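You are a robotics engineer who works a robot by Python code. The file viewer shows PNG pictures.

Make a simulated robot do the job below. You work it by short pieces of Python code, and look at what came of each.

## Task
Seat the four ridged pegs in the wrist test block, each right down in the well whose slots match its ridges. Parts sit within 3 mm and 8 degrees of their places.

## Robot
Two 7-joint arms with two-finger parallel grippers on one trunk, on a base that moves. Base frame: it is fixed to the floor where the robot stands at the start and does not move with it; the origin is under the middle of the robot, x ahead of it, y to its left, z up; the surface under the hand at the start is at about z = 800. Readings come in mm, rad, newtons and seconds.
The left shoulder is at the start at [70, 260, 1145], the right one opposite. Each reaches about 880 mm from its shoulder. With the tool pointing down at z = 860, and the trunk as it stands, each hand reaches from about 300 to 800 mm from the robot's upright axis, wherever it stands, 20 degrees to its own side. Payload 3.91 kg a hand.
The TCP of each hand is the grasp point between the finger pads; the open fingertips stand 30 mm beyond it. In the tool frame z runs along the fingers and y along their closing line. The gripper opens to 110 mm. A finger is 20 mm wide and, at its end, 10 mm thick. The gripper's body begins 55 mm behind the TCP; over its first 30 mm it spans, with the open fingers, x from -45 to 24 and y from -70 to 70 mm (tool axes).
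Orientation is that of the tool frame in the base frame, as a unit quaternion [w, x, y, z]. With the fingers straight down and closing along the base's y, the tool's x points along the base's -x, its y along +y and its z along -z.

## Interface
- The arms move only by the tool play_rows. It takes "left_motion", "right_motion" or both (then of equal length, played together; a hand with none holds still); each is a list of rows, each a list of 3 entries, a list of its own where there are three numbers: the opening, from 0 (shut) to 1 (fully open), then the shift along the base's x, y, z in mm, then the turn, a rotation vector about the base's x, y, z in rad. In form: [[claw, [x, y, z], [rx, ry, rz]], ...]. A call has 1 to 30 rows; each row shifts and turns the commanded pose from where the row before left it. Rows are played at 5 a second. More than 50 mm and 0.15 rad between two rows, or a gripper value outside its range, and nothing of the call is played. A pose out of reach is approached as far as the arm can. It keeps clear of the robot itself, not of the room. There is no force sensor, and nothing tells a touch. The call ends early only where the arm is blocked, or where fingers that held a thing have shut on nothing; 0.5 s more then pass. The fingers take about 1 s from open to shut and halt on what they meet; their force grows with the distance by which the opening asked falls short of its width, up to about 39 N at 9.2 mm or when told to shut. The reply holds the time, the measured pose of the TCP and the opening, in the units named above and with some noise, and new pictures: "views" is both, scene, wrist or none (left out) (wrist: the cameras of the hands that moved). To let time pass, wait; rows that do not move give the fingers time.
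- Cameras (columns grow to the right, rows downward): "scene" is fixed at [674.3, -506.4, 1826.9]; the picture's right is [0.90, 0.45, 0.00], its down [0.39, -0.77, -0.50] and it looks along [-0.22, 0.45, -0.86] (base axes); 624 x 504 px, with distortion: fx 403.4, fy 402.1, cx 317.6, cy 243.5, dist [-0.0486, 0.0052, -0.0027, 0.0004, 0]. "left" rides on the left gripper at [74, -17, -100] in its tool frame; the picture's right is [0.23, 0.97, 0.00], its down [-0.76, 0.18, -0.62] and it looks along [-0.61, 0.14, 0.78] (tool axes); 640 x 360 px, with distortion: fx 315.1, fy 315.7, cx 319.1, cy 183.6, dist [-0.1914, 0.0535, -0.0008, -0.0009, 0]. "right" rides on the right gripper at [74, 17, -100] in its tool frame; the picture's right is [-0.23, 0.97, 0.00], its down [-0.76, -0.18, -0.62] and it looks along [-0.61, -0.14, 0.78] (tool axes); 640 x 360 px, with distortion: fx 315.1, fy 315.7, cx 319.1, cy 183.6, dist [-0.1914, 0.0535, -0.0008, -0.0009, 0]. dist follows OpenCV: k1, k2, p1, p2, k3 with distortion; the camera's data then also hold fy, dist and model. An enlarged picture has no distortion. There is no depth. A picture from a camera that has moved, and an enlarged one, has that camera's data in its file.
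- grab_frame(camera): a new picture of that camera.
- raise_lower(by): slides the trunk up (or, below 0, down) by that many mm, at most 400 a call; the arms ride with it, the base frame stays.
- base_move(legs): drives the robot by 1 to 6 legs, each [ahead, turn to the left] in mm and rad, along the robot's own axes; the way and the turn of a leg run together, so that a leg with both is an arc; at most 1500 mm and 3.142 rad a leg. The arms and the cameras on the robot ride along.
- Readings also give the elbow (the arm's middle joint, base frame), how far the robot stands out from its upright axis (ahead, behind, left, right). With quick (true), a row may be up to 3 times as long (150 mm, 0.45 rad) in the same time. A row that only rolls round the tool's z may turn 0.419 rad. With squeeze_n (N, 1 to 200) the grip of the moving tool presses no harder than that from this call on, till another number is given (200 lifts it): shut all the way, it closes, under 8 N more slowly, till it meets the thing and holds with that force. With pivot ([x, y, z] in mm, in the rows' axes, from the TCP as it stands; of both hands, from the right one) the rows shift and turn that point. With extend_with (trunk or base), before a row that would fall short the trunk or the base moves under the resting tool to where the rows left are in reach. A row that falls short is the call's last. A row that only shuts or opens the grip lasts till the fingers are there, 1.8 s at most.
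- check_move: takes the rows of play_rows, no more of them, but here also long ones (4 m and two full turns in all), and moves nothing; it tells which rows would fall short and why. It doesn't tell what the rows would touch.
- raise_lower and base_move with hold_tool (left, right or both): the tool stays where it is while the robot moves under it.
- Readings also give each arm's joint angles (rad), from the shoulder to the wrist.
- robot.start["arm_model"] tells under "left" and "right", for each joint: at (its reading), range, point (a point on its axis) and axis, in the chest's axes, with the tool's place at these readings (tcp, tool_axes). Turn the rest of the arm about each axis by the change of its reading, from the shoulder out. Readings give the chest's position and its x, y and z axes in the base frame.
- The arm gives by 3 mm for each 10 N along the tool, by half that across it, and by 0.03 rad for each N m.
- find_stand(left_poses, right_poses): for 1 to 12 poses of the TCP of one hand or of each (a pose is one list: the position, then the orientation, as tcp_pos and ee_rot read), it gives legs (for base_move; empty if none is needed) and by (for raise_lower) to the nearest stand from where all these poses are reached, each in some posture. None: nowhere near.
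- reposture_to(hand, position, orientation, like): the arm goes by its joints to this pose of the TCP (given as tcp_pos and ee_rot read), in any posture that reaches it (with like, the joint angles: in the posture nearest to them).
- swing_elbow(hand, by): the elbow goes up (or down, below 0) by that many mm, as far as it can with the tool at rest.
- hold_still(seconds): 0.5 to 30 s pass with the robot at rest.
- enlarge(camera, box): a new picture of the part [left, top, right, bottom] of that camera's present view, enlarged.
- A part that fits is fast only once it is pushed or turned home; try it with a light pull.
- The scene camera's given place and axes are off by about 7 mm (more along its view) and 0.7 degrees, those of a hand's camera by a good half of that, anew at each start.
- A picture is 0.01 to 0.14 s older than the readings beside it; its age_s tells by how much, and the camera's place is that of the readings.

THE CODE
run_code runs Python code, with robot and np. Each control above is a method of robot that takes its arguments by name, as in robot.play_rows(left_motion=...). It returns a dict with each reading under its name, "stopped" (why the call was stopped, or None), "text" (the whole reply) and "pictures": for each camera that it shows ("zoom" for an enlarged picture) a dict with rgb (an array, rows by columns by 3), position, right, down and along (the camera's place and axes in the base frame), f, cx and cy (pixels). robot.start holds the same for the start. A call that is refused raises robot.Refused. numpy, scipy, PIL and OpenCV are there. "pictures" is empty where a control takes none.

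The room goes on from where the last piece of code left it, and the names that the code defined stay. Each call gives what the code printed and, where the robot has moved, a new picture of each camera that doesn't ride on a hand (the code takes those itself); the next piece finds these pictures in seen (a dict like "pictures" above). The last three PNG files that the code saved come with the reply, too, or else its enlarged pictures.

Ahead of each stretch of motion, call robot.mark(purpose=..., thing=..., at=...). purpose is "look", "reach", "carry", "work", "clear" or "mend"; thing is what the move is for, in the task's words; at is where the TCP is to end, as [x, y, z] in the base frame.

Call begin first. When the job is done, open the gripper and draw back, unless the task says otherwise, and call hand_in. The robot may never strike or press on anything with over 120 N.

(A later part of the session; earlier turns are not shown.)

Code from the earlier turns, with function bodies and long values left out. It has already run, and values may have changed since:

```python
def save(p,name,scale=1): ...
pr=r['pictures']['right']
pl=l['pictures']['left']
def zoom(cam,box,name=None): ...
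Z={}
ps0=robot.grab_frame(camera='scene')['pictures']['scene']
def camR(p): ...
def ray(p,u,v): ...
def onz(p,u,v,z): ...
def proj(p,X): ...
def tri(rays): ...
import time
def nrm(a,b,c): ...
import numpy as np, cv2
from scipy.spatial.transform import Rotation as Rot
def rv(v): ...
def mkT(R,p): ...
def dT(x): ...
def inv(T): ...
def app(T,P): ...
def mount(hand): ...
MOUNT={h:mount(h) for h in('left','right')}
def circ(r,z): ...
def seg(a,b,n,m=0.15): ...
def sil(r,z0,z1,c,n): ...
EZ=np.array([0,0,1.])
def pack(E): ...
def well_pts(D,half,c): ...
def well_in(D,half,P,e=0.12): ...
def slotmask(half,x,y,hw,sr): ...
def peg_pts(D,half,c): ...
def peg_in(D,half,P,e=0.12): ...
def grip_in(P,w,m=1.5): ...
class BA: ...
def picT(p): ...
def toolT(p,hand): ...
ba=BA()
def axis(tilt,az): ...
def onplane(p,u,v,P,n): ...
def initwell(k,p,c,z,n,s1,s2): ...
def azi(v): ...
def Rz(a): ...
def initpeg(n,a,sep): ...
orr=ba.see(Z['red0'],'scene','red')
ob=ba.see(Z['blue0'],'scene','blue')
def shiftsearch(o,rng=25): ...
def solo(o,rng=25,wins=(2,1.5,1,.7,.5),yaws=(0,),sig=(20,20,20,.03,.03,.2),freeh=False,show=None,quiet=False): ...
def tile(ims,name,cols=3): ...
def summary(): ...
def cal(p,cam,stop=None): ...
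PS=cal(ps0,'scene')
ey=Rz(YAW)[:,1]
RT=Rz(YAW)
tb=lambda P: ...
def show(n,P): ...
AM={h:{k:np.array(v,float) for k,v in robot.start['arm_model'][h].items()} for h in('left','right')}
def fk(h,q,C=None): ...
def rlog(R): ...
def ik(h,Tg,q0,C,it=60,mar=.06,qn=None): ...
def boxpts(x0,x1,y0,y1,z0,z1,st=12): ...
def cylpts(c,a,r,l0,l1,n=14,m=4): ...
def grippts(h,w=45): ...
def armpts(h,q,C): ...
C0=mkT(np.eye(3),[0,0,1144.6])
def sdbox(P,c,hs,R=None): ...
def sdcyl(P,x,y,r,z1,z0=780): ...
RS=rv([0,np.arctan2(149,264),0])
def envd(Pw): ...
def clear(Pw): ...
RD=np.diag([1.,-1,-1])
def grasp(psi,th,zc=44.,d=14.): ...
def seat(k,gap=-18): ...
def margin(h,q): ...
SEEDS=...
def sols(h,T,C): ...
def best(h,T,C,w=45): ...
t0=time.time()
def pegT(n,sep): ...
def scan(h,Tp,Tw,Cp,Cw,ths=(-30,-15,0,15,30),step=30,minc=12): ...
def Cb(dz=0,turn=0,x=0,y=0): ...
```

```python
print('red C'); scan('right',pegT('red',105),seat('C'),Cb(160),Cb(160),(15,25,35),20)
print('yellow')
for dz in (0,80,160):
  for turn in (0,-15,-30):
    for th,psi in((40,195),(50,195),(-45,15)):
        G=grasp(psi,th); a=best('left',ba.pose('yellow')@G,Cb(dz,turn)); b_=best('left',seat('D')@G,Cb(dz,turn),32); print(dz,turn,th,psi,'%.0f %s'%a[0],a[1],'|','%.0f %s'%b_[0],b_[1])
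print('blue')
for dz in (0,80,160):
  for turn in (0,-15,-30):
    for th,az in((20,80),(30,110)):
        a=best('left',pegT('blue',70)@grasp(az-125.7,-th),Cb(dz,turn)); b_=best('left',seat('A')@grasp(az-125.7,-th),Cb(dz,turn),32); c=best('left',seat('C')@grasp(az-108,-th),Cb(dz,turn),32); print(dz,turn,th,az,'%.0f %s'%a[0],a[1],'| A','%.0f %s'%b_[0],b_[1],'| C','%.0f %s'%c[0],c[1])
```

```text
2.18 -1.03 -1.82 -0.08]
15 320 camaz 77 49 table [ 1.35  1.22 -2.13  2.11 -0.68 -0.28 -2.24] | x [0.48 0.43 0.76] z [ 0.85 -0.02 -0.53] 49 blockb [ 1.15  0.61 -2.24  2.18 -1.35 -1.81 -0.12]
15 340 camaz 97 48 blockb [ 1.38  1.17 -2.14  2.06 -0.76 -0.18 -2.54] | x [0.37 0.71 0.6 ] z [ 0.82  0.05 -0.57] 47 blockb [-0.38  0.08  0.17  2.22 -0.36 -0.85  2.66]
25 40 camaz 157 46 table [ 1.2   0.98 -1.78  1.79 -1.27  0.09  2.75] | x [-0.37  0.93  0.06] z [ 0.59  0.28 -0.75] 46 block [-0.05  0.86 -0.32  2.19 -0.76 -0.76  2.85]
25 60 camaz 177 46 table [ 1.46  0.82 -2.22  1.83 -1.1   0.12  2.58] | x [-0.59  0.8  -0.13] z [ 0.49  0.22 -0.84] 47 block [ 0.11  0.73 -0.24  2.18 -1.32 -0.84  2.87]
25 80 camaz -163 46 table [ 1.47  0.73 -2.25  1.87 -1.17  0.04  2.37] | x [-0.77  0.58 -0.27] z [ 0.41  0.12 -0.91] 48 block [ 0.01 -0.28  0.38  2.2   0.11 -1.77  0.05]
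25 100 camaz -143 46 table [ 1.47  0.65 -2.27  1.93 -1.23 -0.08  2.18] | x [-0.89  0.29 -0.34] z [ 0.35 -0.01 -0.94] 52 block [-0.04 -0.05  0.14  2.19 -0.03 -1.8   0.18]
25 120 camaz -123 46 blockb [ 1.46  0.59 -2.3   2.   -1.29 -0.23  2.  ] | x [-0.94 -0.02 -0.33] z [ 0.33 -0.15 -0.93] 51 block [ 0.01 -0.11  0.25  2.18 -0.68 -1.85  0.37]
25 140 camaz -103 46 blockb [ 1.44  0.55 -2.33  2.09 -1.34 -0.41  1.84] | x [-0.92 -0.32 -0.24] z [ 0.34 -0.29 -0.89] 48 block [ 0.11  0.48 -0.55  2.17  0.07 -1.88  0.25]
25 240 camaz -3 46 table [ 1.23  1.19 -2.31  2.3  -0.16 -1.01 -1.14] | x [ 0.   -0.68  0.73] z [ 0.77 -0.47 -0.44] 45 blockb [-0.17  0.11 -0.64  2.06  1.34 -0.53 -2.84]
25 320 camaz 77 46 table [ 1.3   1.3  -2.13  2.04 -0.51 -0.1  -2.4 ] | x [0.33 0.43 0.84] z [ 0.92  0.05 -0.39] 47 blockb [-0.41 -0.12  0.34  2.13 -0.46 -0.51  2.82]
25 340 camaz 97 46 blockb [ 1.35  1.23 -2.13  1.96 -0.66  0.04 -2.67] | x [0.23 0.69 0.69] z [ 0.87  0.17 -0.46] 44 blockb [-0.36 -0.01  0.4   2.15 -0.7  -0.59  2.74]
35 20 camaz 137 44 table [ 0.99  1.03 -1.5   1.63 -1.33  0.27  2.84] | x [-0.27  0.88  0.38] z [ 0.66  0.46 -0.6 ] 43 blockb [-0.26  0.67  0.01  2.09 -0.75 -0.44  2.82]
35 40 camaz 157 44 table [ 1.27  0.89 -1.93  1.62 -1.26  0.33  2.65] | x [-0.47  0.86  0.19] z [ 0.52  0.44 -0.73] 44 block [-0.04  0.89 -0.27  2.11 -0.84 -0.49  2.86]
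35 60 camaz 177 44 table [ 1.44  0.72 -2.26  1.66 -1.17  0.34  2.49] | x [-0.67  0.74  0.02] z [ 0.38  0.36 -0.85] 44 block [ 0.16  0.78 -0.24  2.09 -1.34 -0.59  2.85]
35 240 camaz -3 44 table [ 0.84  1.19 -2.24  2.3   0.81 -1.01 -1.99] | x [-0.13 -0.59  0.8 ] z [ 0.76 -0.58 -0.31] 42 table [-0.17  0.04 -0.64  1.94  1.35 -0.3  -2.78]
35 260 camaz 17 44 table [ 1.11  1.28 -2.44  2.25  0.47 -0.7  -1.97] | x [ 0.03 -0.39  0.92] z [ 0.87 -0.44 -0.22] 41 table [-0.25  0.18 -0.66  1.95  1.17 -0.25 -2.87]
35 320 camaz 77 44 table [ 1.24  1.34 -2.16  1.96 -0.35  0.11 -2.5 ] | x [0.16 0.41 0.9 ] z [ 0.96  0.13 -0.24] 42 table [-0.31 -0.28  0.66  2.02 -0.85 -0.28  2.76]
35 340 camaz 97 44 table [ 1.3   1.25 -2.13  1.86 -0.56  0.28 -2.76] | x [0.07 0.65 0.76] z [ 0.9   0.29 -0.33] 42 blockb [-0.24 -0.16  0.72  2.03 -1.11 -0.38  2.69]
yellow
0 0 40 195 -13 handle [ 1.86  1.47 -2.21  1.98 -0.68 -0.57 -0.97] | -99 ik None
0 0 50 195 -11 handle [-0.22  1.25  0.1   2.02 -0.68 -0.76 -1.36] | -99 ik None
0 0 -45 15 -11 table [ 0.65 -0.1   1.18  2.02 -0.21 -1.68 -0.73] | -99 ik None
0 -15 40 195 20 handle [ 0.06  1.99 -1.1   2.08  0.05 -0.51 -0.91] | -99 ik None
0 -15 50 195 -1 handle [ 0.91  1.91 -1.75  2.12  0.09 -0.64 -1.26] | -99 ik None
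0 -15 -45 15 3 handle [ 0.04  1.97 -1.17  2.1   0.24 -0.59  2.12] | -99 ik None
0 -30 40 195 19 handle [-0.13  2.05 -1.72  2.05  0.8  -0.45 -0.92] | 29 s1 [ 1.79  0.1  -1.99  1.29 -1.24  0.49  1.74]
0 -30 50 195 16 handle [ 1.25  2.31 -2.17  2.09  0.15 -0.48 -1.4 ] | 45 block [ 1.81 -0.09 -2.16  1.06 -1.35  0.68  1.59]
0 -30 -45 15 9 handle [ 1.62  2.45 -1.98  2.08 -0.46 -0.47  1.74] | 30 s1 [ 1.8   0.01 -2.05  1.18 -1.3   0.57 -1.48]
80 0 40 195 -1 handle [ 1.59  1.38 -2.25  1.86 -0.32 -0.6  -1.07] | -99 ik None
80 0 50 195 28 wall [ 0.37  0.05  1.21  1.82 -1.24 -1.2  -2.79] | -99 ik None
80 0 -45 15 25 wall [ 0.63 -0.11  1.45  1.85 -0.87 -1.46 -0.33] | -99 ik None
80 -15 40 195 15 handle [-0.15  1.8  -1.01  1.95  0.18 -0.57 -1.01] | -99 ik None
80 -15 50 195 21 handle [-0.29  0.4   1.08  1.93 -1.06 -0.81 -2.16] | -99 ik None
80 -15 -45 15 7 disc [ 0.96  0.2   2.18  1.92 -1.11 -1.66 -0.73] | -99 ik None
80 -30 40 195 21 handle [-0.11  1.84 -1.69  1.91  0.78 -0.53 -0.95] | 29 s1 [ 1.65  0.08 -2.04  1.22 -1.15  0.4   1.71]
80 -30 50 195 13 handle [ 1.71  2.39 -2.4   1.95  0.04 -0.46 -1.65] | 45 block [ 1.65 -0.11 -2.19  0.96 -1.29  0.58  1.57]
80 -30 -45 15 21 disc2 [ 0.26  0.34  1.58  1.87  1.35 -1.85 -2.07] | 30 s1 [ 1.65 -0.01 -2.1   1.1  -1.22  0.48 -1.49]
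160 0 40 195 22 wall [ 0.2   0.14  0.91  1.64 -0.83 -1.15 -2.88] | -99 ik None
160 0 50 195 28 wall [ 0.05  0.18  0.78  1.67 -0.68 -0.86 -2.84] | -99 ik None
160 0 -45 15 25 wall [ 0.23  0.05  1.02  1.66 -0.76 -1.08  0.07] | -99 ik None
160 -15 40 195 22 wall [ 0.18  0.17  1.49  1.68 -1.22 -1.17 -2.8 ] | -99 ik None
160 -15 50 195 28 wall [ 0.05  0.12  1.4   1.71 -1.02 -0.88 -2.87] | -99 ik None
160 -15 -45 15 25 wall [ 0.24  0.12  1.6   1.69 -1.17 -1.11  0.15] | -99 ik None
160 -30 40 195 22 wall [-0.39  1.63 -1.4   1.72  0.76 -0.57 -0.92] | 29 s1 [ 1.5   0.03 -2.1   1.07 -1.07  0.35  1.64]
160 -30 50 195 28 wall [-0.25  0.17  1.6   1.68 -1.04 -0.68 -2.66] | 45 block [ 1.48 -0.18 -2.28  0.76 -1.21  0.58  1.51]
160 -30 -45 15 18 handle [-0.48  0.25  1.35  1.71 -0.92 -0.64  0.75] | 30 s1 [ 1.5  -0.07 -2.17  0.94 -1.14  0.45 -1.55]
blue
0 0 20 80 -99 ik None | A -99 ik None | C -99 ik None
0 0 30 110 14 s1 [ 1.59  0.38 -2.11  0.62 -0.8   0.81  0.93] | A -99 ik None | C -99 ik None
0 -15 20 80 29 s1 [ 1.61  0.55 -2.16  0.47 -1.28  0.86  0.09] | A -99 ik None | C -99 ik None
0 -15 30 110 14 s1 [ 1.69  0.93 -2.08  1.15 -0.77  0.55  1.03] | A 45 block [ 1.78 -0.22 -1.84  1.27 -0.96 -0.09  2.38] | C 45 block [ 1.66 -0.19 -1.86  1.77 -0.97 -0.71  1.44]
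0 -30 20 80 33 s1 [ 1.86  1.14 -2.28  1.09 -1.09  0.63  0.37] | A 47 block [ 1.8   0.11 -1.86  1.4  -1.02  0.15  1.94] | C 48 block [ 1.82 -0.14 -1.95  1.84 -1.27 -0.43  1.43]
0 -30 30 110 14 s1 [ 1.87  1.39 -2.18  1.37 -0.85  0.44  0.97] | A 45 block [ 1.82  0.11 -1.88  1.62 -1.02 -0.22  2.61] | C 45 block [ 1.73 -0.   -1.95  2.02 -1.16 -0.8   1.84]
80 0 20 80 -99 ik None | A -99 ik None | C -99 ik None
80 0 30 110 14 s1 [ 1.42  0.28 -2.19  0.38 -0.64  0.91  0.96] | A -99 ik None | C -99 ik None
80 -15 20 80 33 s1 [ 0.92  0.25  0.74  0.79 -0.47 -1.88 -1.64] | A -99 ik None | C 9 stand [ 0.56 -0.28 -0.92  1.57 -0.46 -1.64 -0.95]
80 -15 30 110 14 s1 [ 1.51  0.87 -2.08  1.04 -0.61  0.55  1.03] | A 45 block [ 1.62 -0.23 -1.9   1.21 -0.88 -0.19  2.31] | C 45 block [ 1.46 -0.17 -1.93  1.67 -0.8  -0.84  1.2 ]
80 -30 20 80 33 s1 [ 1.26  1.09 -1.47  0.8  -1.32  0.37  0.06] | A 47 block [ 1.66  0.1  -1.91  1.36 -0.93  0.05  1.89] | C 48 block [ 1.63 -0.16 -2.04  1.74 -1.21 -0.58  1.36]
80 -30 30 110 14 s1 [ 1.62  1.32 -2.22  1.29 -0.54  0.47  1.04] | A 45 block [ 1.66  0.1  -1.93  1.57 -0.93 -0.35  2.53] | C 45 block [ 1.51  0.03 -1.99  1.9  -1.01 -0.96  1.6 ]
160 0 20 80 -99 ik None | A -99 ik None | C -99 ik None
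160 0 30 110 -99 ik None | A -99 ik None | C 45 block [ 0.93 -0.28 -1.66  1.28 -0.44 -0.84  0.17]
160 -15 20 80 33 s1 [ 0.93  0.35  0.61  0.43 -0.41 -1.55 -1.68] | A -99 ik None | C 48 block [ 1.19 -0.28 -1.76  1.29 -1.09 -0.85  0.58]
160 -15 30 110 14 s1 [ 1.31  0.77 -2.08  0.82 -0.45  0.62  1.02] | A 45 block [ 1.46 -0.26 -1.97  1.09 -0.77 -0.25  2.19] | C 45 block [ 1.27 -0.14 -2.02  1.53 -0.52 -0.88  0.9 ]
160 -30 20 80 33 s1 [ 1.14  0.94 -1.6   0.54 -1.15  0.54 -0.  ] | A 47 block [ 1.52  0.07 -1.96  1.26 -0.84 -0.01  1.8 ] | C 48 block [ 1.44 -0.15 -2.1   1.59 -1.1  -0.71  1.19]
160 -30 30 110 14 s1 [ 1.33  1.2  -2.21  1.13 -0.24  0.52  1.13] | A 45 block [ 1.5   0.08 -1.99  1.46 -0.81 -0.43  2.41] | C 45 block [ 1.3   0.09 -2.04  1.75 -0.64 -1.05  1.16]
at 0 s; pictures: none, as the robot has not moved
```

```python
from scipy.spatial.transform import Slerp
def qT(p,q): return mkT(Rot.from_quat([q[1],q[2],q[3],q[0]]).as_matrix(),p)
R0=np.diag([-1.,1,-1])
CMD={'right':mkT(R0,[583.8,-288.4,1040.9]),'left':mkT(R0,[365.6,127.5,1068.3])}; GR={'right':1.,'left':1.}
LAST=dict(robot.start); LOG=[]
def path(T0,Ts,v=42,w=.13,blend=.35,nmin=3):
    W=[T0]+list(Ts); L=[max(np.linalg.norm(b[:3,3]-a[:3,3])/v,np.linalg.norm(rlog(b[:3,:3]@a[:3,:3].T))/w,1e-3) for a,b in zip(W,W[1:])]
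    S=np.r_[0,np.cumsum(L)]; sl=Slerp(S,Rot.from_matrix([T[:3,:3] for T in W])); Pp=np.array([T[:3,3] for T in W])
    def lin(s): s=np.clip(s,0,S[-1]); return mkT(sl(s).as_matrix(),[np.interp(s,S,Pp[:,i]) for i in range(3)])
    def mix(A,B,t): return mkT(rv(t*rlog(B[:3,:3]@A[:3,:3].T))@A[:3,:3],A[:3,3]*(1-t)+B[:3,3]*t)
    def at(s):
        for i in range(1,len(W)-1):
            r=blend*min(L[i-1],L[i])
            if abs(s-S[i])<r:
                t=(s-S[i]+r)/(2*r); return mix(mix(lin(S[i]-r),W[i],t),mix(W[i],lin(S[i]+r),t),t)
        return lin(s)
    n=nmin
    while True:
        sp=np.minimum(1,np.minimum((np.arange(n)+.8)/2.6,(n-np.arange(n)-.3)/3.))
        if sp.sum()>=S[-1]: break
        n+=1
    return [at(s) for s in np.cumsum(sp)/sp.sum()*S[-1]]
def mkrows(T0,P,g0,g1,gspan=(0,1)):
    rows=[];n=len(P)
    for i,(a,b) in enumerate(zip([T0]+P,P)):
        t=np.clip(((i+1)/n-gspan[0])/(gspan[1]-gspan[0]),0,1)
        rows.append([float(g0+(g1-g0)*t),(b[:3,3]-a[:3,3]).tolist(),rlog(b[:3,:3]@a[:3,:3].T).tolist()])
    return rows
def chest(r=None):
    r=r or LAST; return mkT(np.array(r['chest axes']).T,r['chest position'])
PEGP=np.vstack([cylpts(np.zeros(3),EZ,15,0,26,m=3),cylpts(np.zeros(3),EZ,10,26,56,m=3)])
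def plan(h,Ts,g=None,held=None,gspan=(0,1),verbose=True,**kw):
    P=path(CMD[h],Ts,**kw); g=GR[h] if g is None else g; rows=mkrows(CMD[h],P,GR[h],g,gspan)
    q=np.array(LAST[h+'_joint angles']); C=chest(); out=[]
    for T,r in zip(P,rows):
        q2=ik(h,T,q,C,mar=0.0); c=clear(app(T,grippts(h,max(20,r[0]*110))))
        if held is not None: c=min(c,clear(app(T@held,PEGP)))
        if q2 is not None: q=q2; c=min(c,clear(armpts(h,q,C)))
        out.append('%.0f%s%s'%(c[0],c[1],'' if q2 is not None else '!'))
    if verbose:
        print(len(rows),'rows; clear:',' '.join(out),'q',q)
        if len(rows)<=30: print(robot.check_move(**{h+'_motion':rows})['text'])
    return h,rows,P[-1],g
def note(r,h=None):
    global LAST
    LAST=r; LOG.append(({k:v.copy() for k,v in CMD.items()},r))
    for h in ([h] if h else ['left','right']):
        T=qT(r[h+'_tcp_pos'],r[h+'_ee_rot'])
        print(h,'t',r['t'],'stopped',r['stopped'],'tcp',T[:3,3],'err',T[:3,3]-CMD[h][:3,3],np.degrees(rlog(T[:3,:3]@CMD[h][:3,:3].T)),'w',r[h+'_grip_width'],'q',r[h+'_joint angles'],'elbow',r[h+'_elbow'],'chest',r['chest position'])
def run(pl_,**kw):
    h,rows,T,g=pl_; r=robot.play_rows(**{h+'_motion':rows},**kw); CMD[h]=T; GR[h]=g; note(r,h)
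    if r['stopped']: print(r['text'])
    return r
def up(T,d,ax=EZ): T=T.copy(); T[:3,3]+=np.asarray(ax)*d; return T
def zoomat(cam,P,rad,stop=None):
    base=cal(ps0 if cam=='scene' else pr,cam,stop); T=picT(base); d=P-T[:3,3]; dist=np.linalg.norm(d)
    uv=proj(base,cylpts(P,d,rad,0,0,16,1)); W,H=(624,504) if cam=='scene' else (640,360)
    c=(uv.min(0)+uv.max(0))/2; e=uv.max(0)-uv.min(0); k=min(1,max(e[0]/W,e[1]/H,1/15.6)); w,hh=W*k,H*k
    l=int(np.clip(c[0]-w/2,0,W-w)); t=int(np.clip(c[1]-hh/2,0,H-hh))
    return zoom(cam,[l,t,min(W,int(l+w)),min(H,int(t+hh))])
FR={}
def newstop(k,h):
    p=robot.grab_frame(camera=h)['pictures'][h]; FR[k]=p; Tc=toolT(p,h); Tr=qT(LAST[h+'_tcp_pos'],LAST[h+'_ee_rot']); Tf=fk(h,LAST[h+'_joint angles'],chest())[0]
    for nm,T in(('cam',Tc),('read',Tr),('fk',Tf)): print('   ',nm,T[:3,3]-CMD[h][:3,3],np.degrees(rlog(T[:3,:3]@CMD[h][:3,:3].T)))
    T=mkT(Rot.from_matrix([Tc[:3,:3],Tr[:3,:3]]).mean().as_matrix(),(Tc[:3,3]+Tr[:3,3]+2*CMD[h][:3,3])/4)
    ba.stop(k,T,LAST[h+'_grip_width'],h,.6,.002); ba.stops[k]['cmd']=CMD[h].copy(); ba.stops[k]['src']=(Tc,Tr,Tf); return p
Gg=grasp(45,0); Tg=ba.pose('green')@Gg
p_=plan('right',[up(Tg,75)],g=.45)
robot.mark(purpose='reach',thing='green ridged peg',at=Tg[:3,3].tolist())
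r=run(p_); p=newstop('R1','right'); save(p,'a.png',2)
```

```text
9 rows; clear: 76s1 100s1 102s2 90s2 80s2 70s2 63s2 59s2 59s2 q [ 2.07  0.85 -2.32  1.43 -1.25  0.37  1.26]
every row is in reach
right t 2.4 stopped None tcp [ 546.9 -491.9  933.1] err [-0.4 -0.4 -1.3] [0.1  0.05 0.18] w 49.0 q [2.075, 0.845, -2.344, 1.436, -1.236, 0.375, 1.271] elbow [315.5, -528.6, 1255.4] chest [-0.6, 0.4, 1145.0]
    cam [ 0.04 -1.28  0.26] [-0.04  0.1   0.24]
    read [-0.4 -0.4 -1.3] [0.1  0.05 0.18]
    fk [-1.26  0.12 -0.79] [0.03 0.06 0.1 ]
at 2 s; pictures: scene, a.png
```

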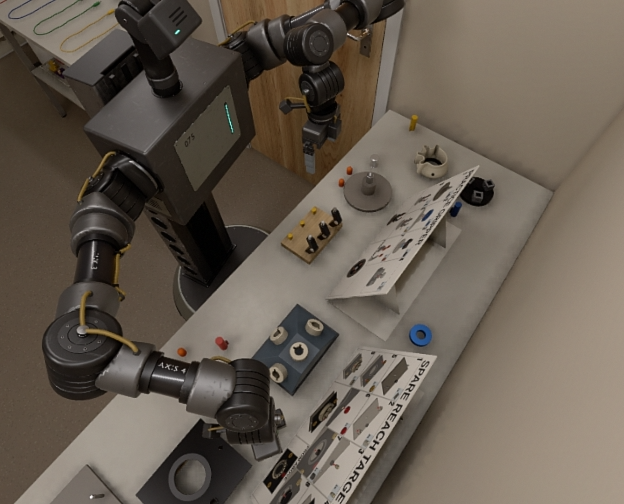

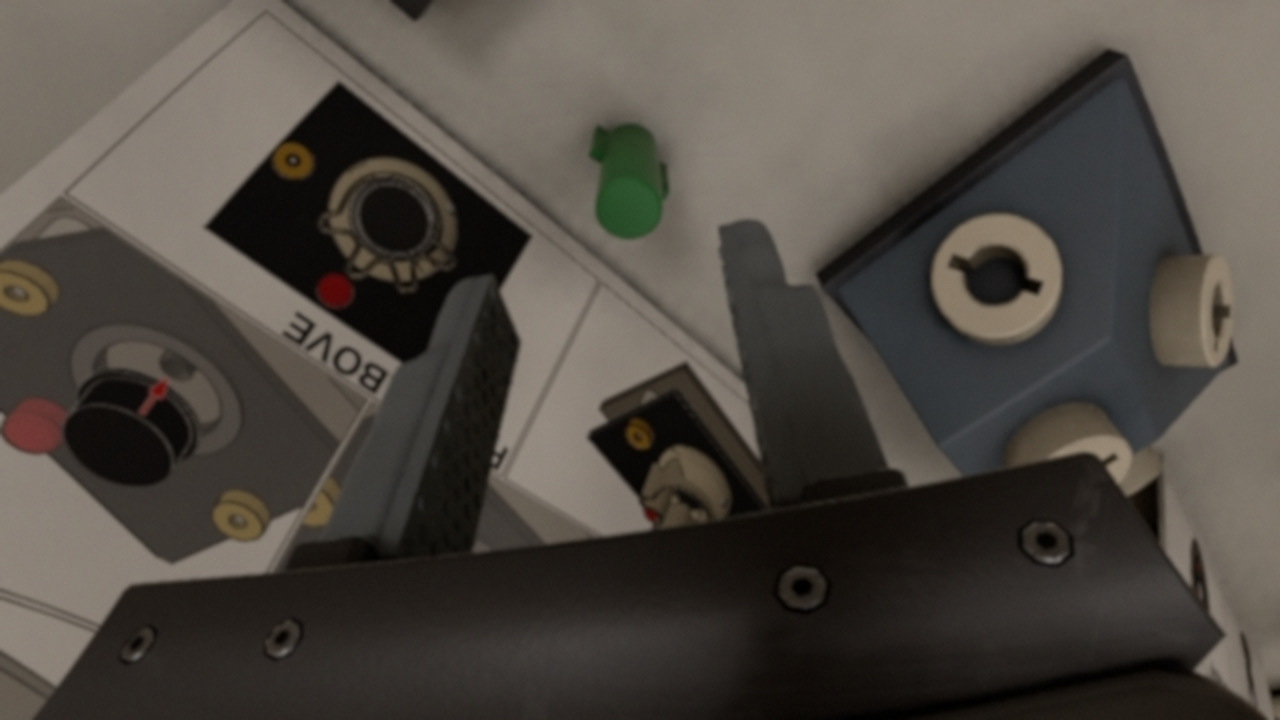

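```python
def look(cam,k,stop=None,hstop=None,rad=None,occ=(),rng=8,occobj=(),**kw):
    O=ba.obj[k]; T=ba.objT(dict(obj=k,hstop=hstop or stop)); P=app(T,[0,0,28 if O['typ']=='peg' else -6])
    p=zoomat(cam,P,rad or (38 if O['typ']=='peg' else 33),stop if cam!='scene' else None)
    o=ba.see(p,cam,k,stop if cam!='scene' else None,hstop or stop,occ=occ); o['occobj']=list(occobj); solo(o,rng,**kw); return o
for k,s in dict(A=70,B=180,C=105,D=140,green=180,yellow=140).items(): ba.add('h_'+k,[np.radians(s/2)],[.002])
for n in('red','blue'): ba.newobj(n,'peg',pegT(n,90),sig=(40,40,30,.0002,.0002,.5)); ba.add('h_'+n,[np.radians(45)],[.0001])
ba.assoc(orr,.7); ba.assoc(ob,.7)
new=[look('right','green','R1'),look('right','B','R1'),look('right','C','R1'),look('scene','A'),look('scene','D')]
for k,h in(('R0','right'),('L0','left')): ba.stop(k,mkT(R0,[583.9,-288.4,1040.9] if h=='right' else [366.2,127.0,1068.5]),110,h,.7,.002)
ba.solve(it=6); ba.fit(ba.obs,wins=(.8,.5))
np.set_printoptions(precision=3)
ba.report(ba.obs); summary(); ba.show(new,'a.png',3)
```

```text
green right R1 276 / 281 med mm 0.088 px/mm 3.9
green p [ 551.49 -490.52  802.9 ] z [-0.0, -0.0004, 1.0] tilt 0.02 az -95.77 x [-1.0, -0.029, -0.0] xaz -178.36 sep 180.0 sd [0.1  0.07 0.33 0.08 0.08 0.3 ]
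B right R1 305 / 318 med mm 0.044 px/mm 4.7
B p [ 499.76 -379.69  858.42] z [-0.1514, -0.8049, 0.5737] tilt 54.99 az -100.65 x [-0.867, -0.171, -0.468] xaz -168.85 sep 180.0 sd [0.04 0.03 0.18 0.18 0.17 0.2 ]
C right R1 97 / 107 med mm 0.023 px/mm 4.8
C p [ 452.61 -291.34  861.09] z [-0.694, 0.1319, 0.7078] tilt 44.94 az 169.24 x [0.372, 0.907, 0.196] xaz 67.68 sep 105.0 sd [0.52 0.81 0.25 0.18 0.25 3.1 ]
A scene None 320 / 320 med mm 0.028 px/mm 6.3
A p [ 523.61 -313.44  894.03] z [0.0038, -0.0032, 1.0] tilt 0.29 az -39.79 x [-0.756, 0.655, 0.005] xaz 139.11 sep 70.0 sd [0.25 0.06 0.99 0.24 0.23 0.28]
D scene None 270 / 282 med mm 0.021 px/mm 5.9
D p [ 524.57 -229.5   860.57] z [0.1215, 0.63, 0.767] tilt 39.91 az 79.08 x [-0.145, -0.753, 0.642] xaz -100.90 sep 140.0 sd [1.17 0.3  0.85 0.18 0.17 0.46]
A scene None 252 / 252 med mm 0.034 px/mm 6.3
B scene None 295 / 304 med mm 0.027 px/mm 6.2
C scene None 272 / 281 med mm 0.021 px/mm 5.9
D left L0 300 / 302 med mm 0.046 px/mm 4.0
green scene None 283 / 283 med mm 0.055 px/mm 5.2
red scene None 256 / 256 med mm 0.037 px/mm 4.8
yellow scene None 270 / 272 med mm 0.120 px/mm 3.6
blue scene None 256 / 261 med mm 0.069 px/mm 4.1
yellow left L0 280 / 282 med mm 0.135 px/mm 2.8
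green right R0 273 / 273 med mm 0.055 px/mm 4.5
A right R0 123 / 123 med mm 0.015 px/mm 7.6
green right R1 276 / 280 med mm 0.073 px/mm 3.9
B right R1 307 / 320 med mm 0.037 px/mm 4.7
C right R1 114 / 125 med mm 0.030 px/mm 4.8
A scene None 322 / 322 med mm 0.035 px/mm 6.3
D scene None 270 / 282 med mm 0.023 px/mm 5.9
cam_scene [ 5.422  1.696  4.494 -0.512 -0.535  0.029] [1.34 2.   3.62 0.04 0.1  0.15]
cam_left [-0.46   0.827 -6.066 -0.221 -0.1   -0.179] [2.37 2.11 2.87 0.14 0.15 0.17]
cam_right [ 5.024 -1.141  6.137  0.241  0.034 -0.008] [1.27 1.7  2.27 0.09 0.13 0.16]
well [21.032  1.046 10.351  1.057  4.924 15.656 18.006 17.826] [0.08 0.02 0.04 0.02 0.05 0.07 0.08 0.13]
peg [ 9.904 54.918  0.935  3.797 14.828 25.57   0.385  0.982] [0.04 0.41 0.02 0.05 0.06 0.38 0.36 0.36]
st_R0 [-0.285 -0.002 -0.175  0.007  0.035 -0.017] [0.67 0.67 0.53 0.09 0.09 0.08]
st_L0 [ 0.032 -0.033 -0.121  0.014 -0.026 -0.01 ] [0.69 0.69 0.69 0.11 0.11 0.11]
tab [802.012] [2.48]
st_R1 [ 0.145  0.193  0.226 -0.003 -0.01   0.023] [0.59 0.58 0.5  0.09 0.09 0.08]
A p [ 524.82 -310.73  894.99] z [0.0, -0.0001, 1.0] tilt 0.01 az -71.76 x [-0.759, 0.652, 0.0] xaz 139.34 sep 70.0 sd [1.25 1.3  2.4  0.03 0.03 0.27]
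B p [ 497.01 -377.53  857.51] z [-0.1507, -0.8055, 0.5731] tilt 55.03 az -100.60 x [-0.866, -0.172, -0.47] xaz -168.74 sep 180.0 sd [1.65 1.59 2.01 0.15 0.17 0.21]
C p [ 449.77 -289.48  860.01] z [-0.6943, 0.1308, 0.7077] tilt 44.95 az 169.33 x [0.386, 0.898, 0.213] xaz 66.75 sep 105.0 sd [1.38 2.   2.05 0.11 0.16 0.33]
D p [ 525.38 -227.12  861.26] z [0.1192, 0.6307, 0.7668] tilt 39.93 az 79.29 x [-0.143, -0.753, 0.642] xaz -100.73 sep 139.9 sd [2.09 1.44 1.92 0.17 0.13 0.22]
green p [ 548.95 -487.69  802.03] z [-0.0, -0.0, 1.0] tilt 0.00 az -146.20 x [-0.999, -0.043, -0.0] xaz -177.54 sep 180.1 sd [1.29 1.26 2.48 0.01 0.01 0.23]
red p [ 332.36 -368.47  802.02] z [-0.0, -0.0, 1.0] tilt 0.00 az -127.47 x [-0.345, 0.939, 0.0] xaz 110.20 sep 90.0 sd [1.54 1.86 2.48 0.01 0.01 0.54]
yellow p [496.91 567.13 801.99] z [-0.0, -0.0, 1.0] tilt 0.00 az -109.13 x [-0.997, -0.082, -0.0] xaz -175.27 sep 140.1 sd [3.32 3.66 2.48 0.01 0.01 0.27]
blue p [734.4  284.5  802.01] z [0.0, -0.0, 1.0] tilt 0.00 az -16.26 x [-0.441, 0.898, 0.0] xaz 116.15 sep 90.0 sd [2.65 2.34 2.48 0.01 0.01 0.61]
at 2 s; pictures: a.png
```

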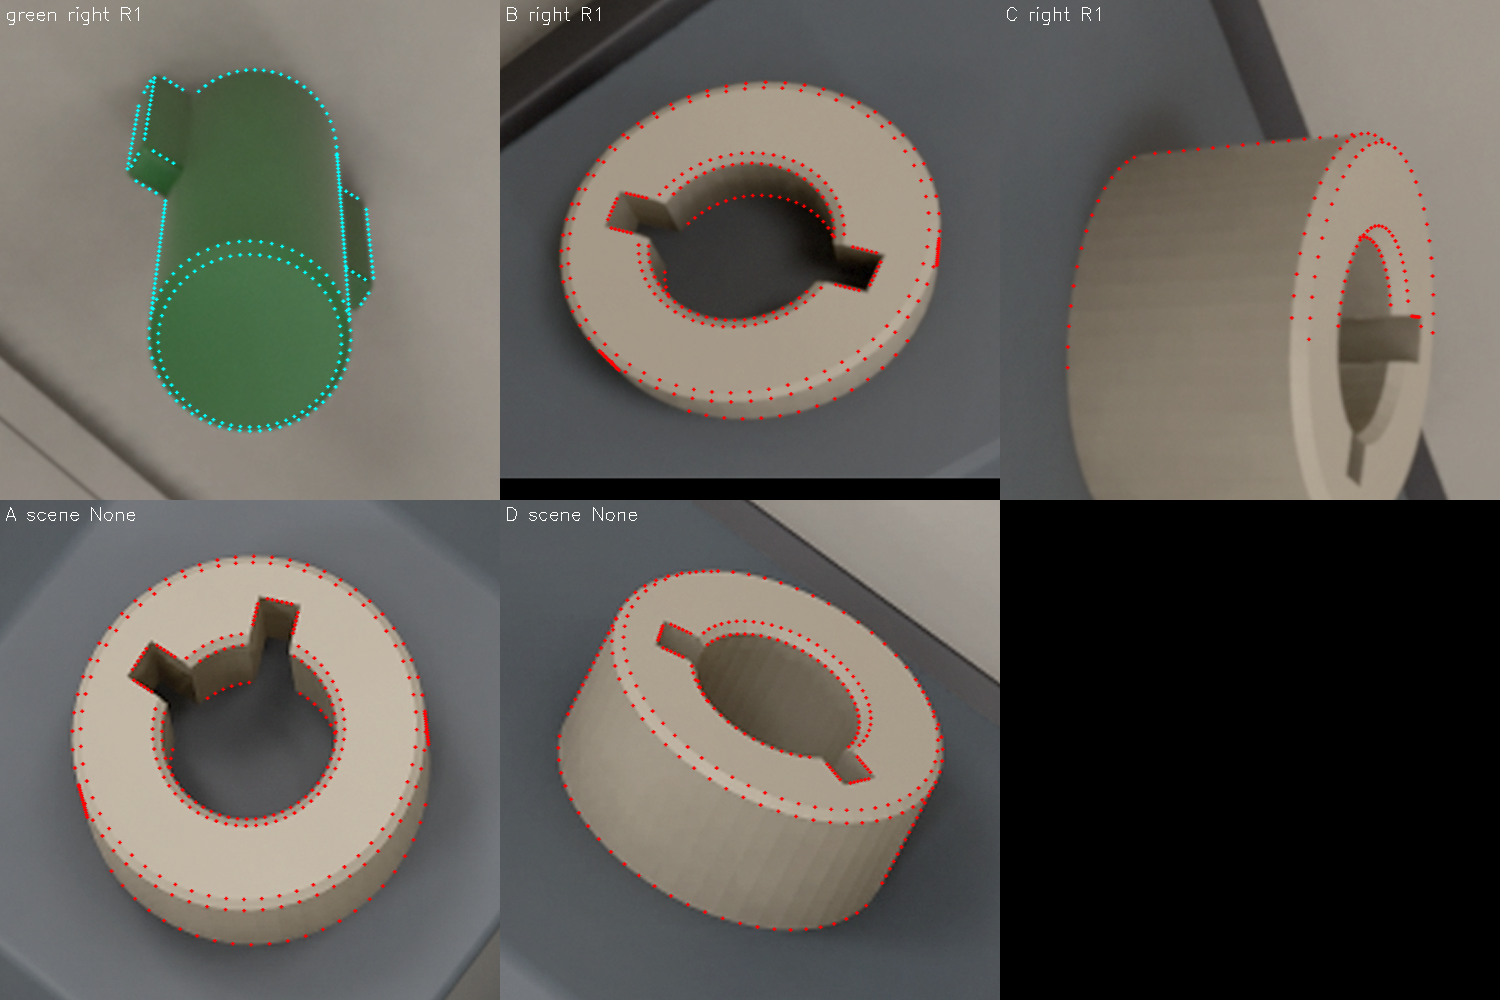

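```python
def fingerlines(w):
    L=[]
    for s in(1,-1):
        y=s*w/2; L+=[([10,y,-40],[10,y,30]),([10,y,30],[-10,y,30]),([-10,y,30],[-10,y,-40]),([10,y,30],[10,y+s*10,30])]
    return L
def overlay(p,cam,stop,w,k=2):
    q=cal(p,cam,stop if cam!='scene' else None); im=cv2.resize((255*(p['rgb']/255)**.6).astype(np.uint8),None,fx=k,fy=k,interpolation=cv2.INTER_CUBIC)
    for a,b in fingerlines(w):
        for u in proj(q,app(ba.tool(stop),np.linspace(a,b,11))): cv2.circle(im,tuple(np.round((u+.5)*k-.5).astype(int)),1,(255,0,0),-1)
    return im
Z['fR1']=zoomat('right',app(ba.tool('R1'),[0,0,20]),26,'R1')
tile([overlay(Z['fR1'],'right','R1',49.3),overlay(pr,'right','R0',110)],'a.png',1)
tile([overlay(Z['lhand'],'scene','L0',110),overlay(Z['block0'],'scene','R0',110)],'b.png',1)
```

```text
at 2 s; pictures: a.png
```

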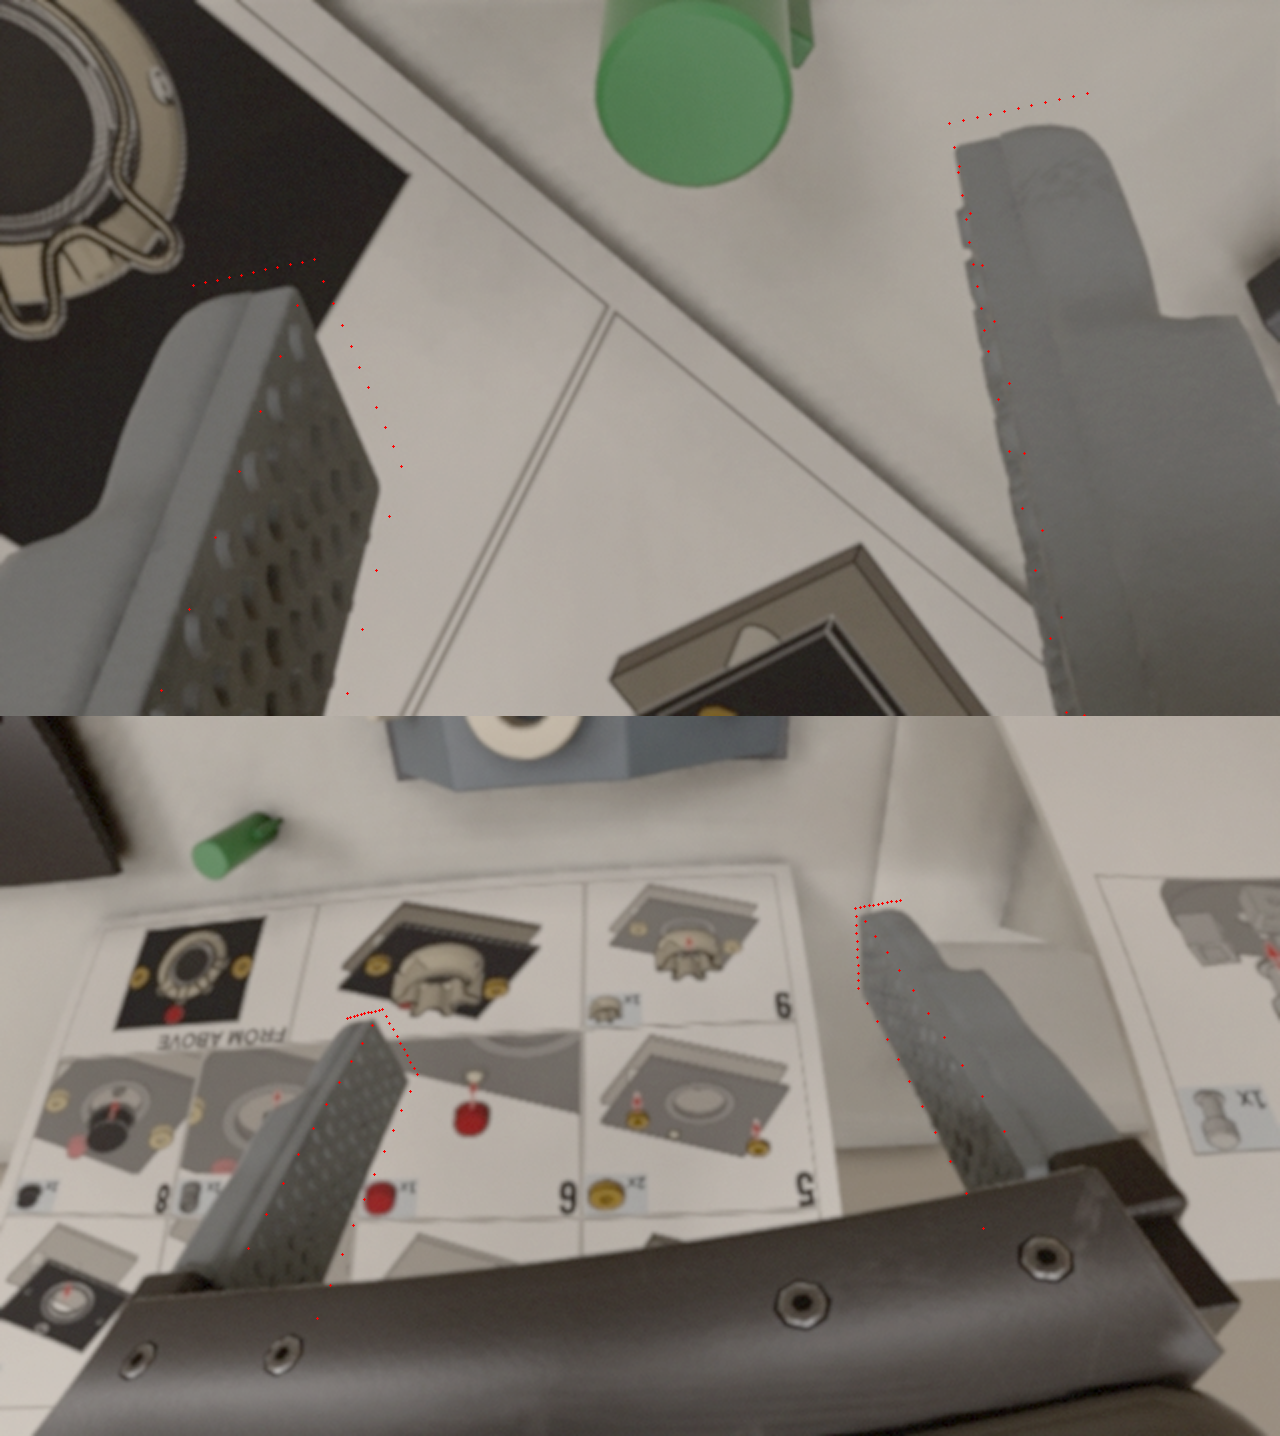

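```python
ba.add('fing',[10,.6,30],[.4,.5,.7])
def fingerobs(p,cam,w,pts,sg):
    def f():
        a,e,z=ba.x['fing']; P=np.array([[sx*a,sy*(w/2+e),z] for (sx,sy) in pts]); M=inv(MOUNT[cam]@dT(ba.x['cam_'+cam]))
        return ((ba.px(dict(pic=p),app(M,P))-((np.array(list(pts.values()))+.5)/2-.5))/sg).ravel()
    ba.extra.append((['cam_'+cam,'fing'],f)); return f
f1=fingerobs(Z['fR1'],'right',49.3,{(1,1):(955,146),(1,-1):(292,286),(-1,-1):(381,488)},2.)
f2=fingerobs(pr,'right',110,{(1,1):(861,200),(-1,1):(864,273),(1,-1):(373,305),(-1,-1):(409,363)},1.)
f3=fingerobs(pl,'left',110,{(1,-1):(409,196),(-1,-1):(407,267),(1,1):(868,289),(-1,1):(834,348)},1.5)
ba.solve(it=4); print(f1(),f2(),f3()); summary()
Tg=ba.pose('green')@Gg; print(Tg[:3,3]-CMD['right'][:3,3])
p_=plan('right',[up(Tg,35),Tg],v=25)
```

```text
[ 0.424 -0.254  0.193  0.445 -0.492 -0.631] [-0.208 -0.739 -0.264  1.238  0.432 -0.984 -0.261  1.097] [ 0.264 -0.456  0.34  -0.384 -0.931  0.382  0.354  0.387]
cam_scene [ 5.266  3.124  7.577 -0.51  -0.456  0.168] [0.97 1.   1.65 0.04 0.06 0.08]
cam_left [ 0.286 -0.073 -2.192 -0.235 -0.182 -0.026] [0.53 0.67 1.21 0.14 0.13 0.13]
cam_right [ 5.762 -2.968  8.683  0.237 -0.064  0.118] [0.29 0.5  1.06 0.09 0.1  0.1 ]
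well [21.026  1.046 10.348  1.056  4.922 15.652 18.002 17.819] [0.03 0.02 0.02 0.02 0.05 0.04 0.05 0.12]
peg [ 9.901 54.876  0.935  3.788 14.824 25.544  0.368  0.966] [0.02 0.37 0.02 0.05 0.04 0.37 0.36 0.36]
st_R0 [-0.352 -0.057 -0.135  0.013  0.036 -0.017] [0.45 0.5  0.48 0.09 0.09 0.08]
st_L0 [ 0.062 -0.049 -0.259  0.027 -0.029 -0.014] [0.65 0.66 0.62 0.11 0.11 0.11]
tab [798.975] [1.21]
st_R1 [ 0.122  0.256  0.233 -0.001 -0.01   0.023] [0.52 0.53 0.46 0.09 0.09 0.08]
fing [ 9.491  0.678 29.721] [0.15 0.27 0.67]
A p [ 525.1  -310.14  891.87] z [0.0, -0.0001, 1.0] tilt 0.01 az -72.00 x [-0.757, 0.654, 0.0] xaz 139.18 sep 70.0 sd [0.5  0.55 1.13 0.03 0.03 0.22]
B p [ 497.11 -376.84  854.43] z [-0.153, -0.8051, 0.573] tilt 55.04 az -100.76 x [-0.866, -0.17, -0.47] xaz -168.90 sep 180.0 sd [0.57 0.83 0.93 0.13 0.14 0.19]
C p [ 450.14 -288.69  856.93] z [-0.694, 0.1327, 0.7077] tilt 44.96 az 169.17 x [0.388, 0.897, 0.213] xaz 66.59 sep 105.0 sd [0.49 0.76 1.07 0.11 0.13 0.31]
D p [ 525.85 -226.46  857.82] z [0.121, 0.6301, 0.767] tilt 39.91 az 79.13 x [-0.145, -0.753, 0.642] xaz -100.90 sep 139.9 sd [1.08 0.61 0.92 0.13 0.13 0.19]
green p [ 548.73 -487.11  798.99] z [-0.0, -0.0, 1.0] tilt 0.00 az -145.42 x [-0.999, -0.041, -0.0] xaz -177.68 sep 180.1 sd [0.67 0.54 1.21 0.01 0.01 0.17]
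red p [ 332.54 -367.33  798.98] z [-0.0, -0.0, 1.0] tilt 0.00 az -128.48 x [-0.343, 0.939, 0.0] xaz 110.04 sep 90.0 sd [0.55 0.67 1.22 0.01 0.01 0.52]
yellow p [499.65 567.53 798.95] z [-0.0, -0.0, 1.0] tilt 0.00 az -111.49 x [-0.997, -0.08, -0.0] xaz -175.43 sep 140.1 sd [1.44 1.57 1.22 0.01 0.01 0.22]
blue p [736.29 284.32 798.98] z [0.0, -0.0, 1.0] tilt 0.00 az -14.98 x [-0.438, 0.899, 0.0] xaz 116.01 sep 90.0 sd [1.08 1.21 1.22 0.01 0.01 0.59]
[  1.432   4.386 -77.413]
6 rows; clear: 56s2 49s2 38s2 29s2 23s2 21s2 q [ 1.908  0.842 -2.338  1.419 -1.095  0.295  1.308]
every row is in reach
at 2 s; pictures: scene
```

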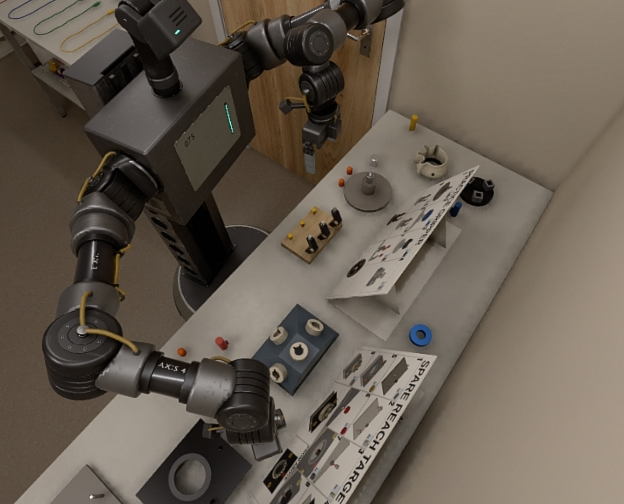

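```python
def grip(h,g,**kw):
    r=robot.play_rows(**{h+'_motion':[[g,[0,0,0],[0,0,0]]]},**kw); GR[h]=g; note(r,h); return r
robot.mark(purpose='reach',thing='green ridged peg',at=Tg[:3,3].tolist())
r=run(p_); p=newstop('R2','right')
o=look('right','green','R2'); print('peg in tool',(inv(ba.tool('R2'))@o['soloT'])[:3,3]); ims=[o['soloimg']]
d=(inv(ba.tool('R2'))@o['soloT'])[:3,3]
if np.hypot(d[0],d[1])<2.5:
    grip('right',0); p=newstop('R3','right')
    ba.newobj('greenH','peg',inv(ba.tool('R2'))@o['soloT'],hk='green',held=True,sig=(5,5,5,.1,.1,.2))
    o=look('right','greenH','R3'); ims.append(o['soloimg'])
save(p,'a.png',2); tile(ims,'b.png')
```

```text
right t 3.9 stopped None tcp [ 550.1 -488.5  856.3] err [ 1.372 -1.388 -0.691] [-0.047  0.107 -0.039] w 49.0 q [1.843, 0.871, -2.201, 1.395, -1.189, 0.244, 1.262] elbow [328.9, -532.4, 1196.1] chest [-0.5, 0.4, 1145.1]
    cam [ 1.226 -1.269 -0.268] [-0.103  0.185  0.037]
    read [ 1.372 -1.388 -0.691] [-0.047  0.107 -0.039]
    fk [-0.812 -0.737 -1.18 ] [-0.063  0.208 -0.106]
green right R2 277 / 279 med mm 0.117 px/mm 3.9
green p [ 548.86 -486.79  799.12] z [0.0008, 0.0015, 1.0] tilt 0.10 az 61.46 x [-0.999, -0.038, 0.001] xaz -177.83 sep 180.1 sd [0.09 0.06 0.17 0.08 0.09 0.27]
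peg in tool [-0.524  0.992 57.634]
right t 4.7 stopped None tcp [ 550.2 -488.5  856.8] err [ 1.472 -1.388 -0.191] [-0.047  0.107 -0.039] w 18.5 q [1.843, 0.871, -2.199, 1.395, -1.19, 0.244, 1.26] elbow [328.9, -532.4, 1196.1] chest [-0.5, 0.2, 1145.1]
    cam [ 1.291 -1.224  0.229] [-0.076  0.207  0.035]
    read [ 1.472 -1.388 -0.191] [-0.047  0.107 -0.039]
    fk [-0.49  -0.484 -0.772] [-0.008  0.163  0.015]
greenH right R3 128 / 130 med mm 0.106 px/mm 3.9
greenH p [-0.16 -0.21 58.46] z [-0.0023, -0.003, -1.0] tilt 179.78 az -128.31 x [0.717, 0.697, -0.004] xaz 44.23 sep 180.1 sd [0.13 0.09 0.26 0.11 0.13 0.54]
at 5 s; pictures: scene, a.png, b.png
```

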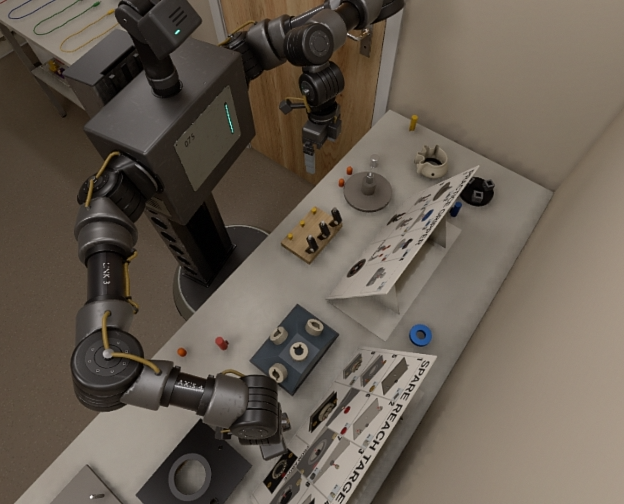

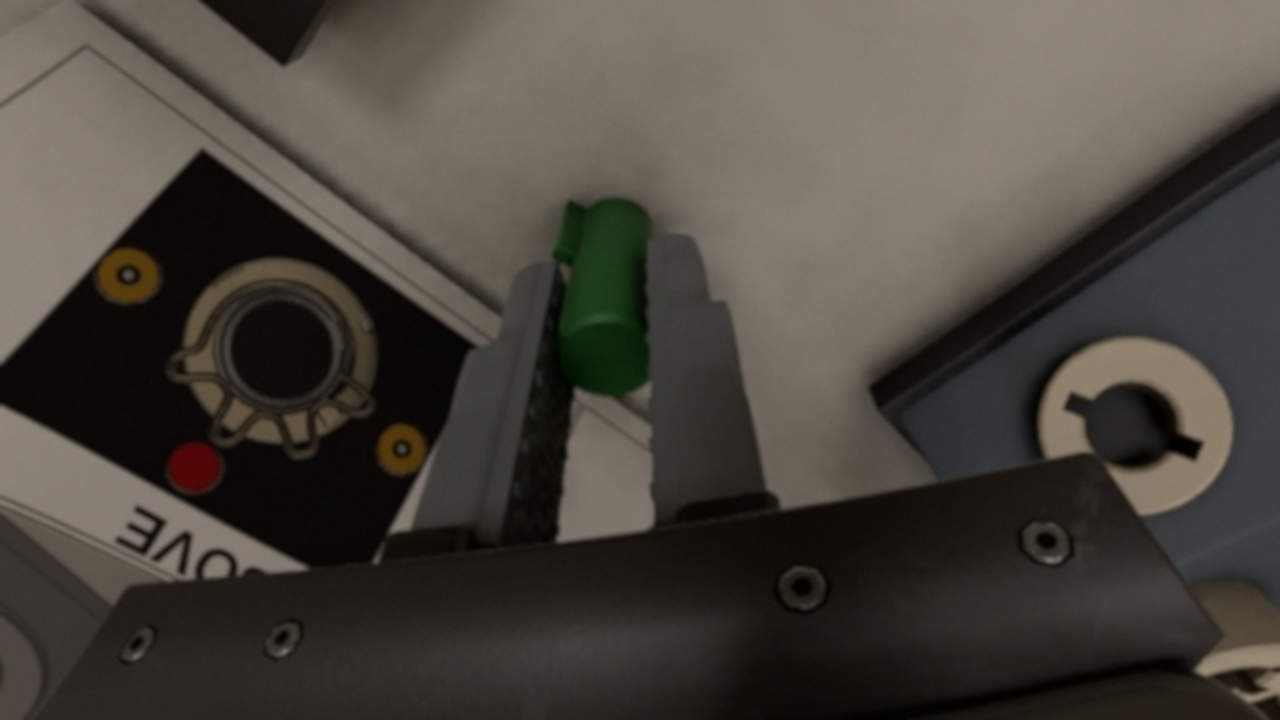

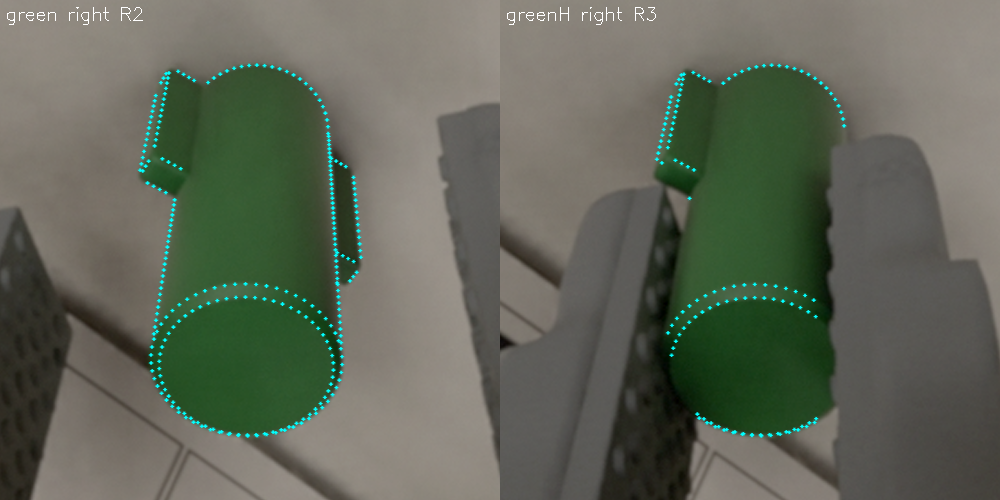

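```python
def grip_in(P,w,m=1.0):
    x,y,z=P[...,0],abs(P[...,1]),P[...,2]; w=max(w,21.0)
    f=(abs(x)<10+m)&(y>w/2-np.where(w>22,.7,.3))&(y<w/2+np.where(z>10,10.5,15)+m)&(z<30+m)&(z>-60)
    b=(x>-45)&(x<25)&(y<66)&(z<-53)&(z>-200)
    return f|b
o1=look('right','greenH','R3',rad=26,rng=2); o2=look('right','B','R3',rad=28,rng=4)
ba.extra.append((['o_greenH'],lambda:np.array([app(ba.pose('greenH'),[0,0,42])[1]/.3,ba.pose('greenH')[1,2]/.004])))
ba.solve(it=3); ba.desc('greenH'); ba.desc('B')
H=ba.pose('greenH')
def tgt(k,H,gap): return seat(k,gap)@inv(H)
p_=plan('right',[up(CMD['right'],50),tgt('B',H,45),tgt('B',H,10)],held=H,v=30,w=.12)
tile([o1['soloimg'],o2['soloimg']],'b.png')
```

```text
greenH right R3 187 / 189 med mm 0.069 px/mm 5.8
greenH p [ 0.11 -0.13 57.81] z [0.0008, -0.0024, -1.0] tilt 179.85 az -71.11 x [0.714, 0.701, -0.001] xaz 44.48 sep 180.1 sd [0.08 0.05 0.16 0.06 0.08 0.3 ]
B right R3 124 / 135 med mm 0.025 px/mm 5.8
B p [ 496.95 -376.79  854.72] z [-0.1532, -0.7969, 0.5844] tilt 54.24 az -100.88 x [-0.87, -0.172, -0.463] xaz -168.80 sep 180.0 sd [0.06 0.03 0.33 0.45 0.22 0.29]
greenH p [ 0.16 -0.07 57.75] z [0.0003, -0.0021, -1.0] tilt 179.88 az -81.49 x [0.711, 0.703, -0.001] xaz 44.68 sep 180.2 sd [0.39 0.27 1.02 0.09 0.1  0.32]
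B p [ 496.99 -376.72  854.8 ] z [-0.1525, -0.8048, 0.5736] tilt 55.00 az -100.73 x [-0.867, -0.17, -0.469] xaz -168.89 sep 180.0 sd [0.47 0.65 0.86 0.13 0.13 0.16]
14 rows; clear: 6table 26table 45s2 47table 47table 48table 50table 53table 56table 60table 63blockb 51block 37block 31block q [ 1.68   1.305 -2.021  1.569 -0.65   0.852  0.906]
every row is in reach
at 5 s; pictures: scene, b.png
```

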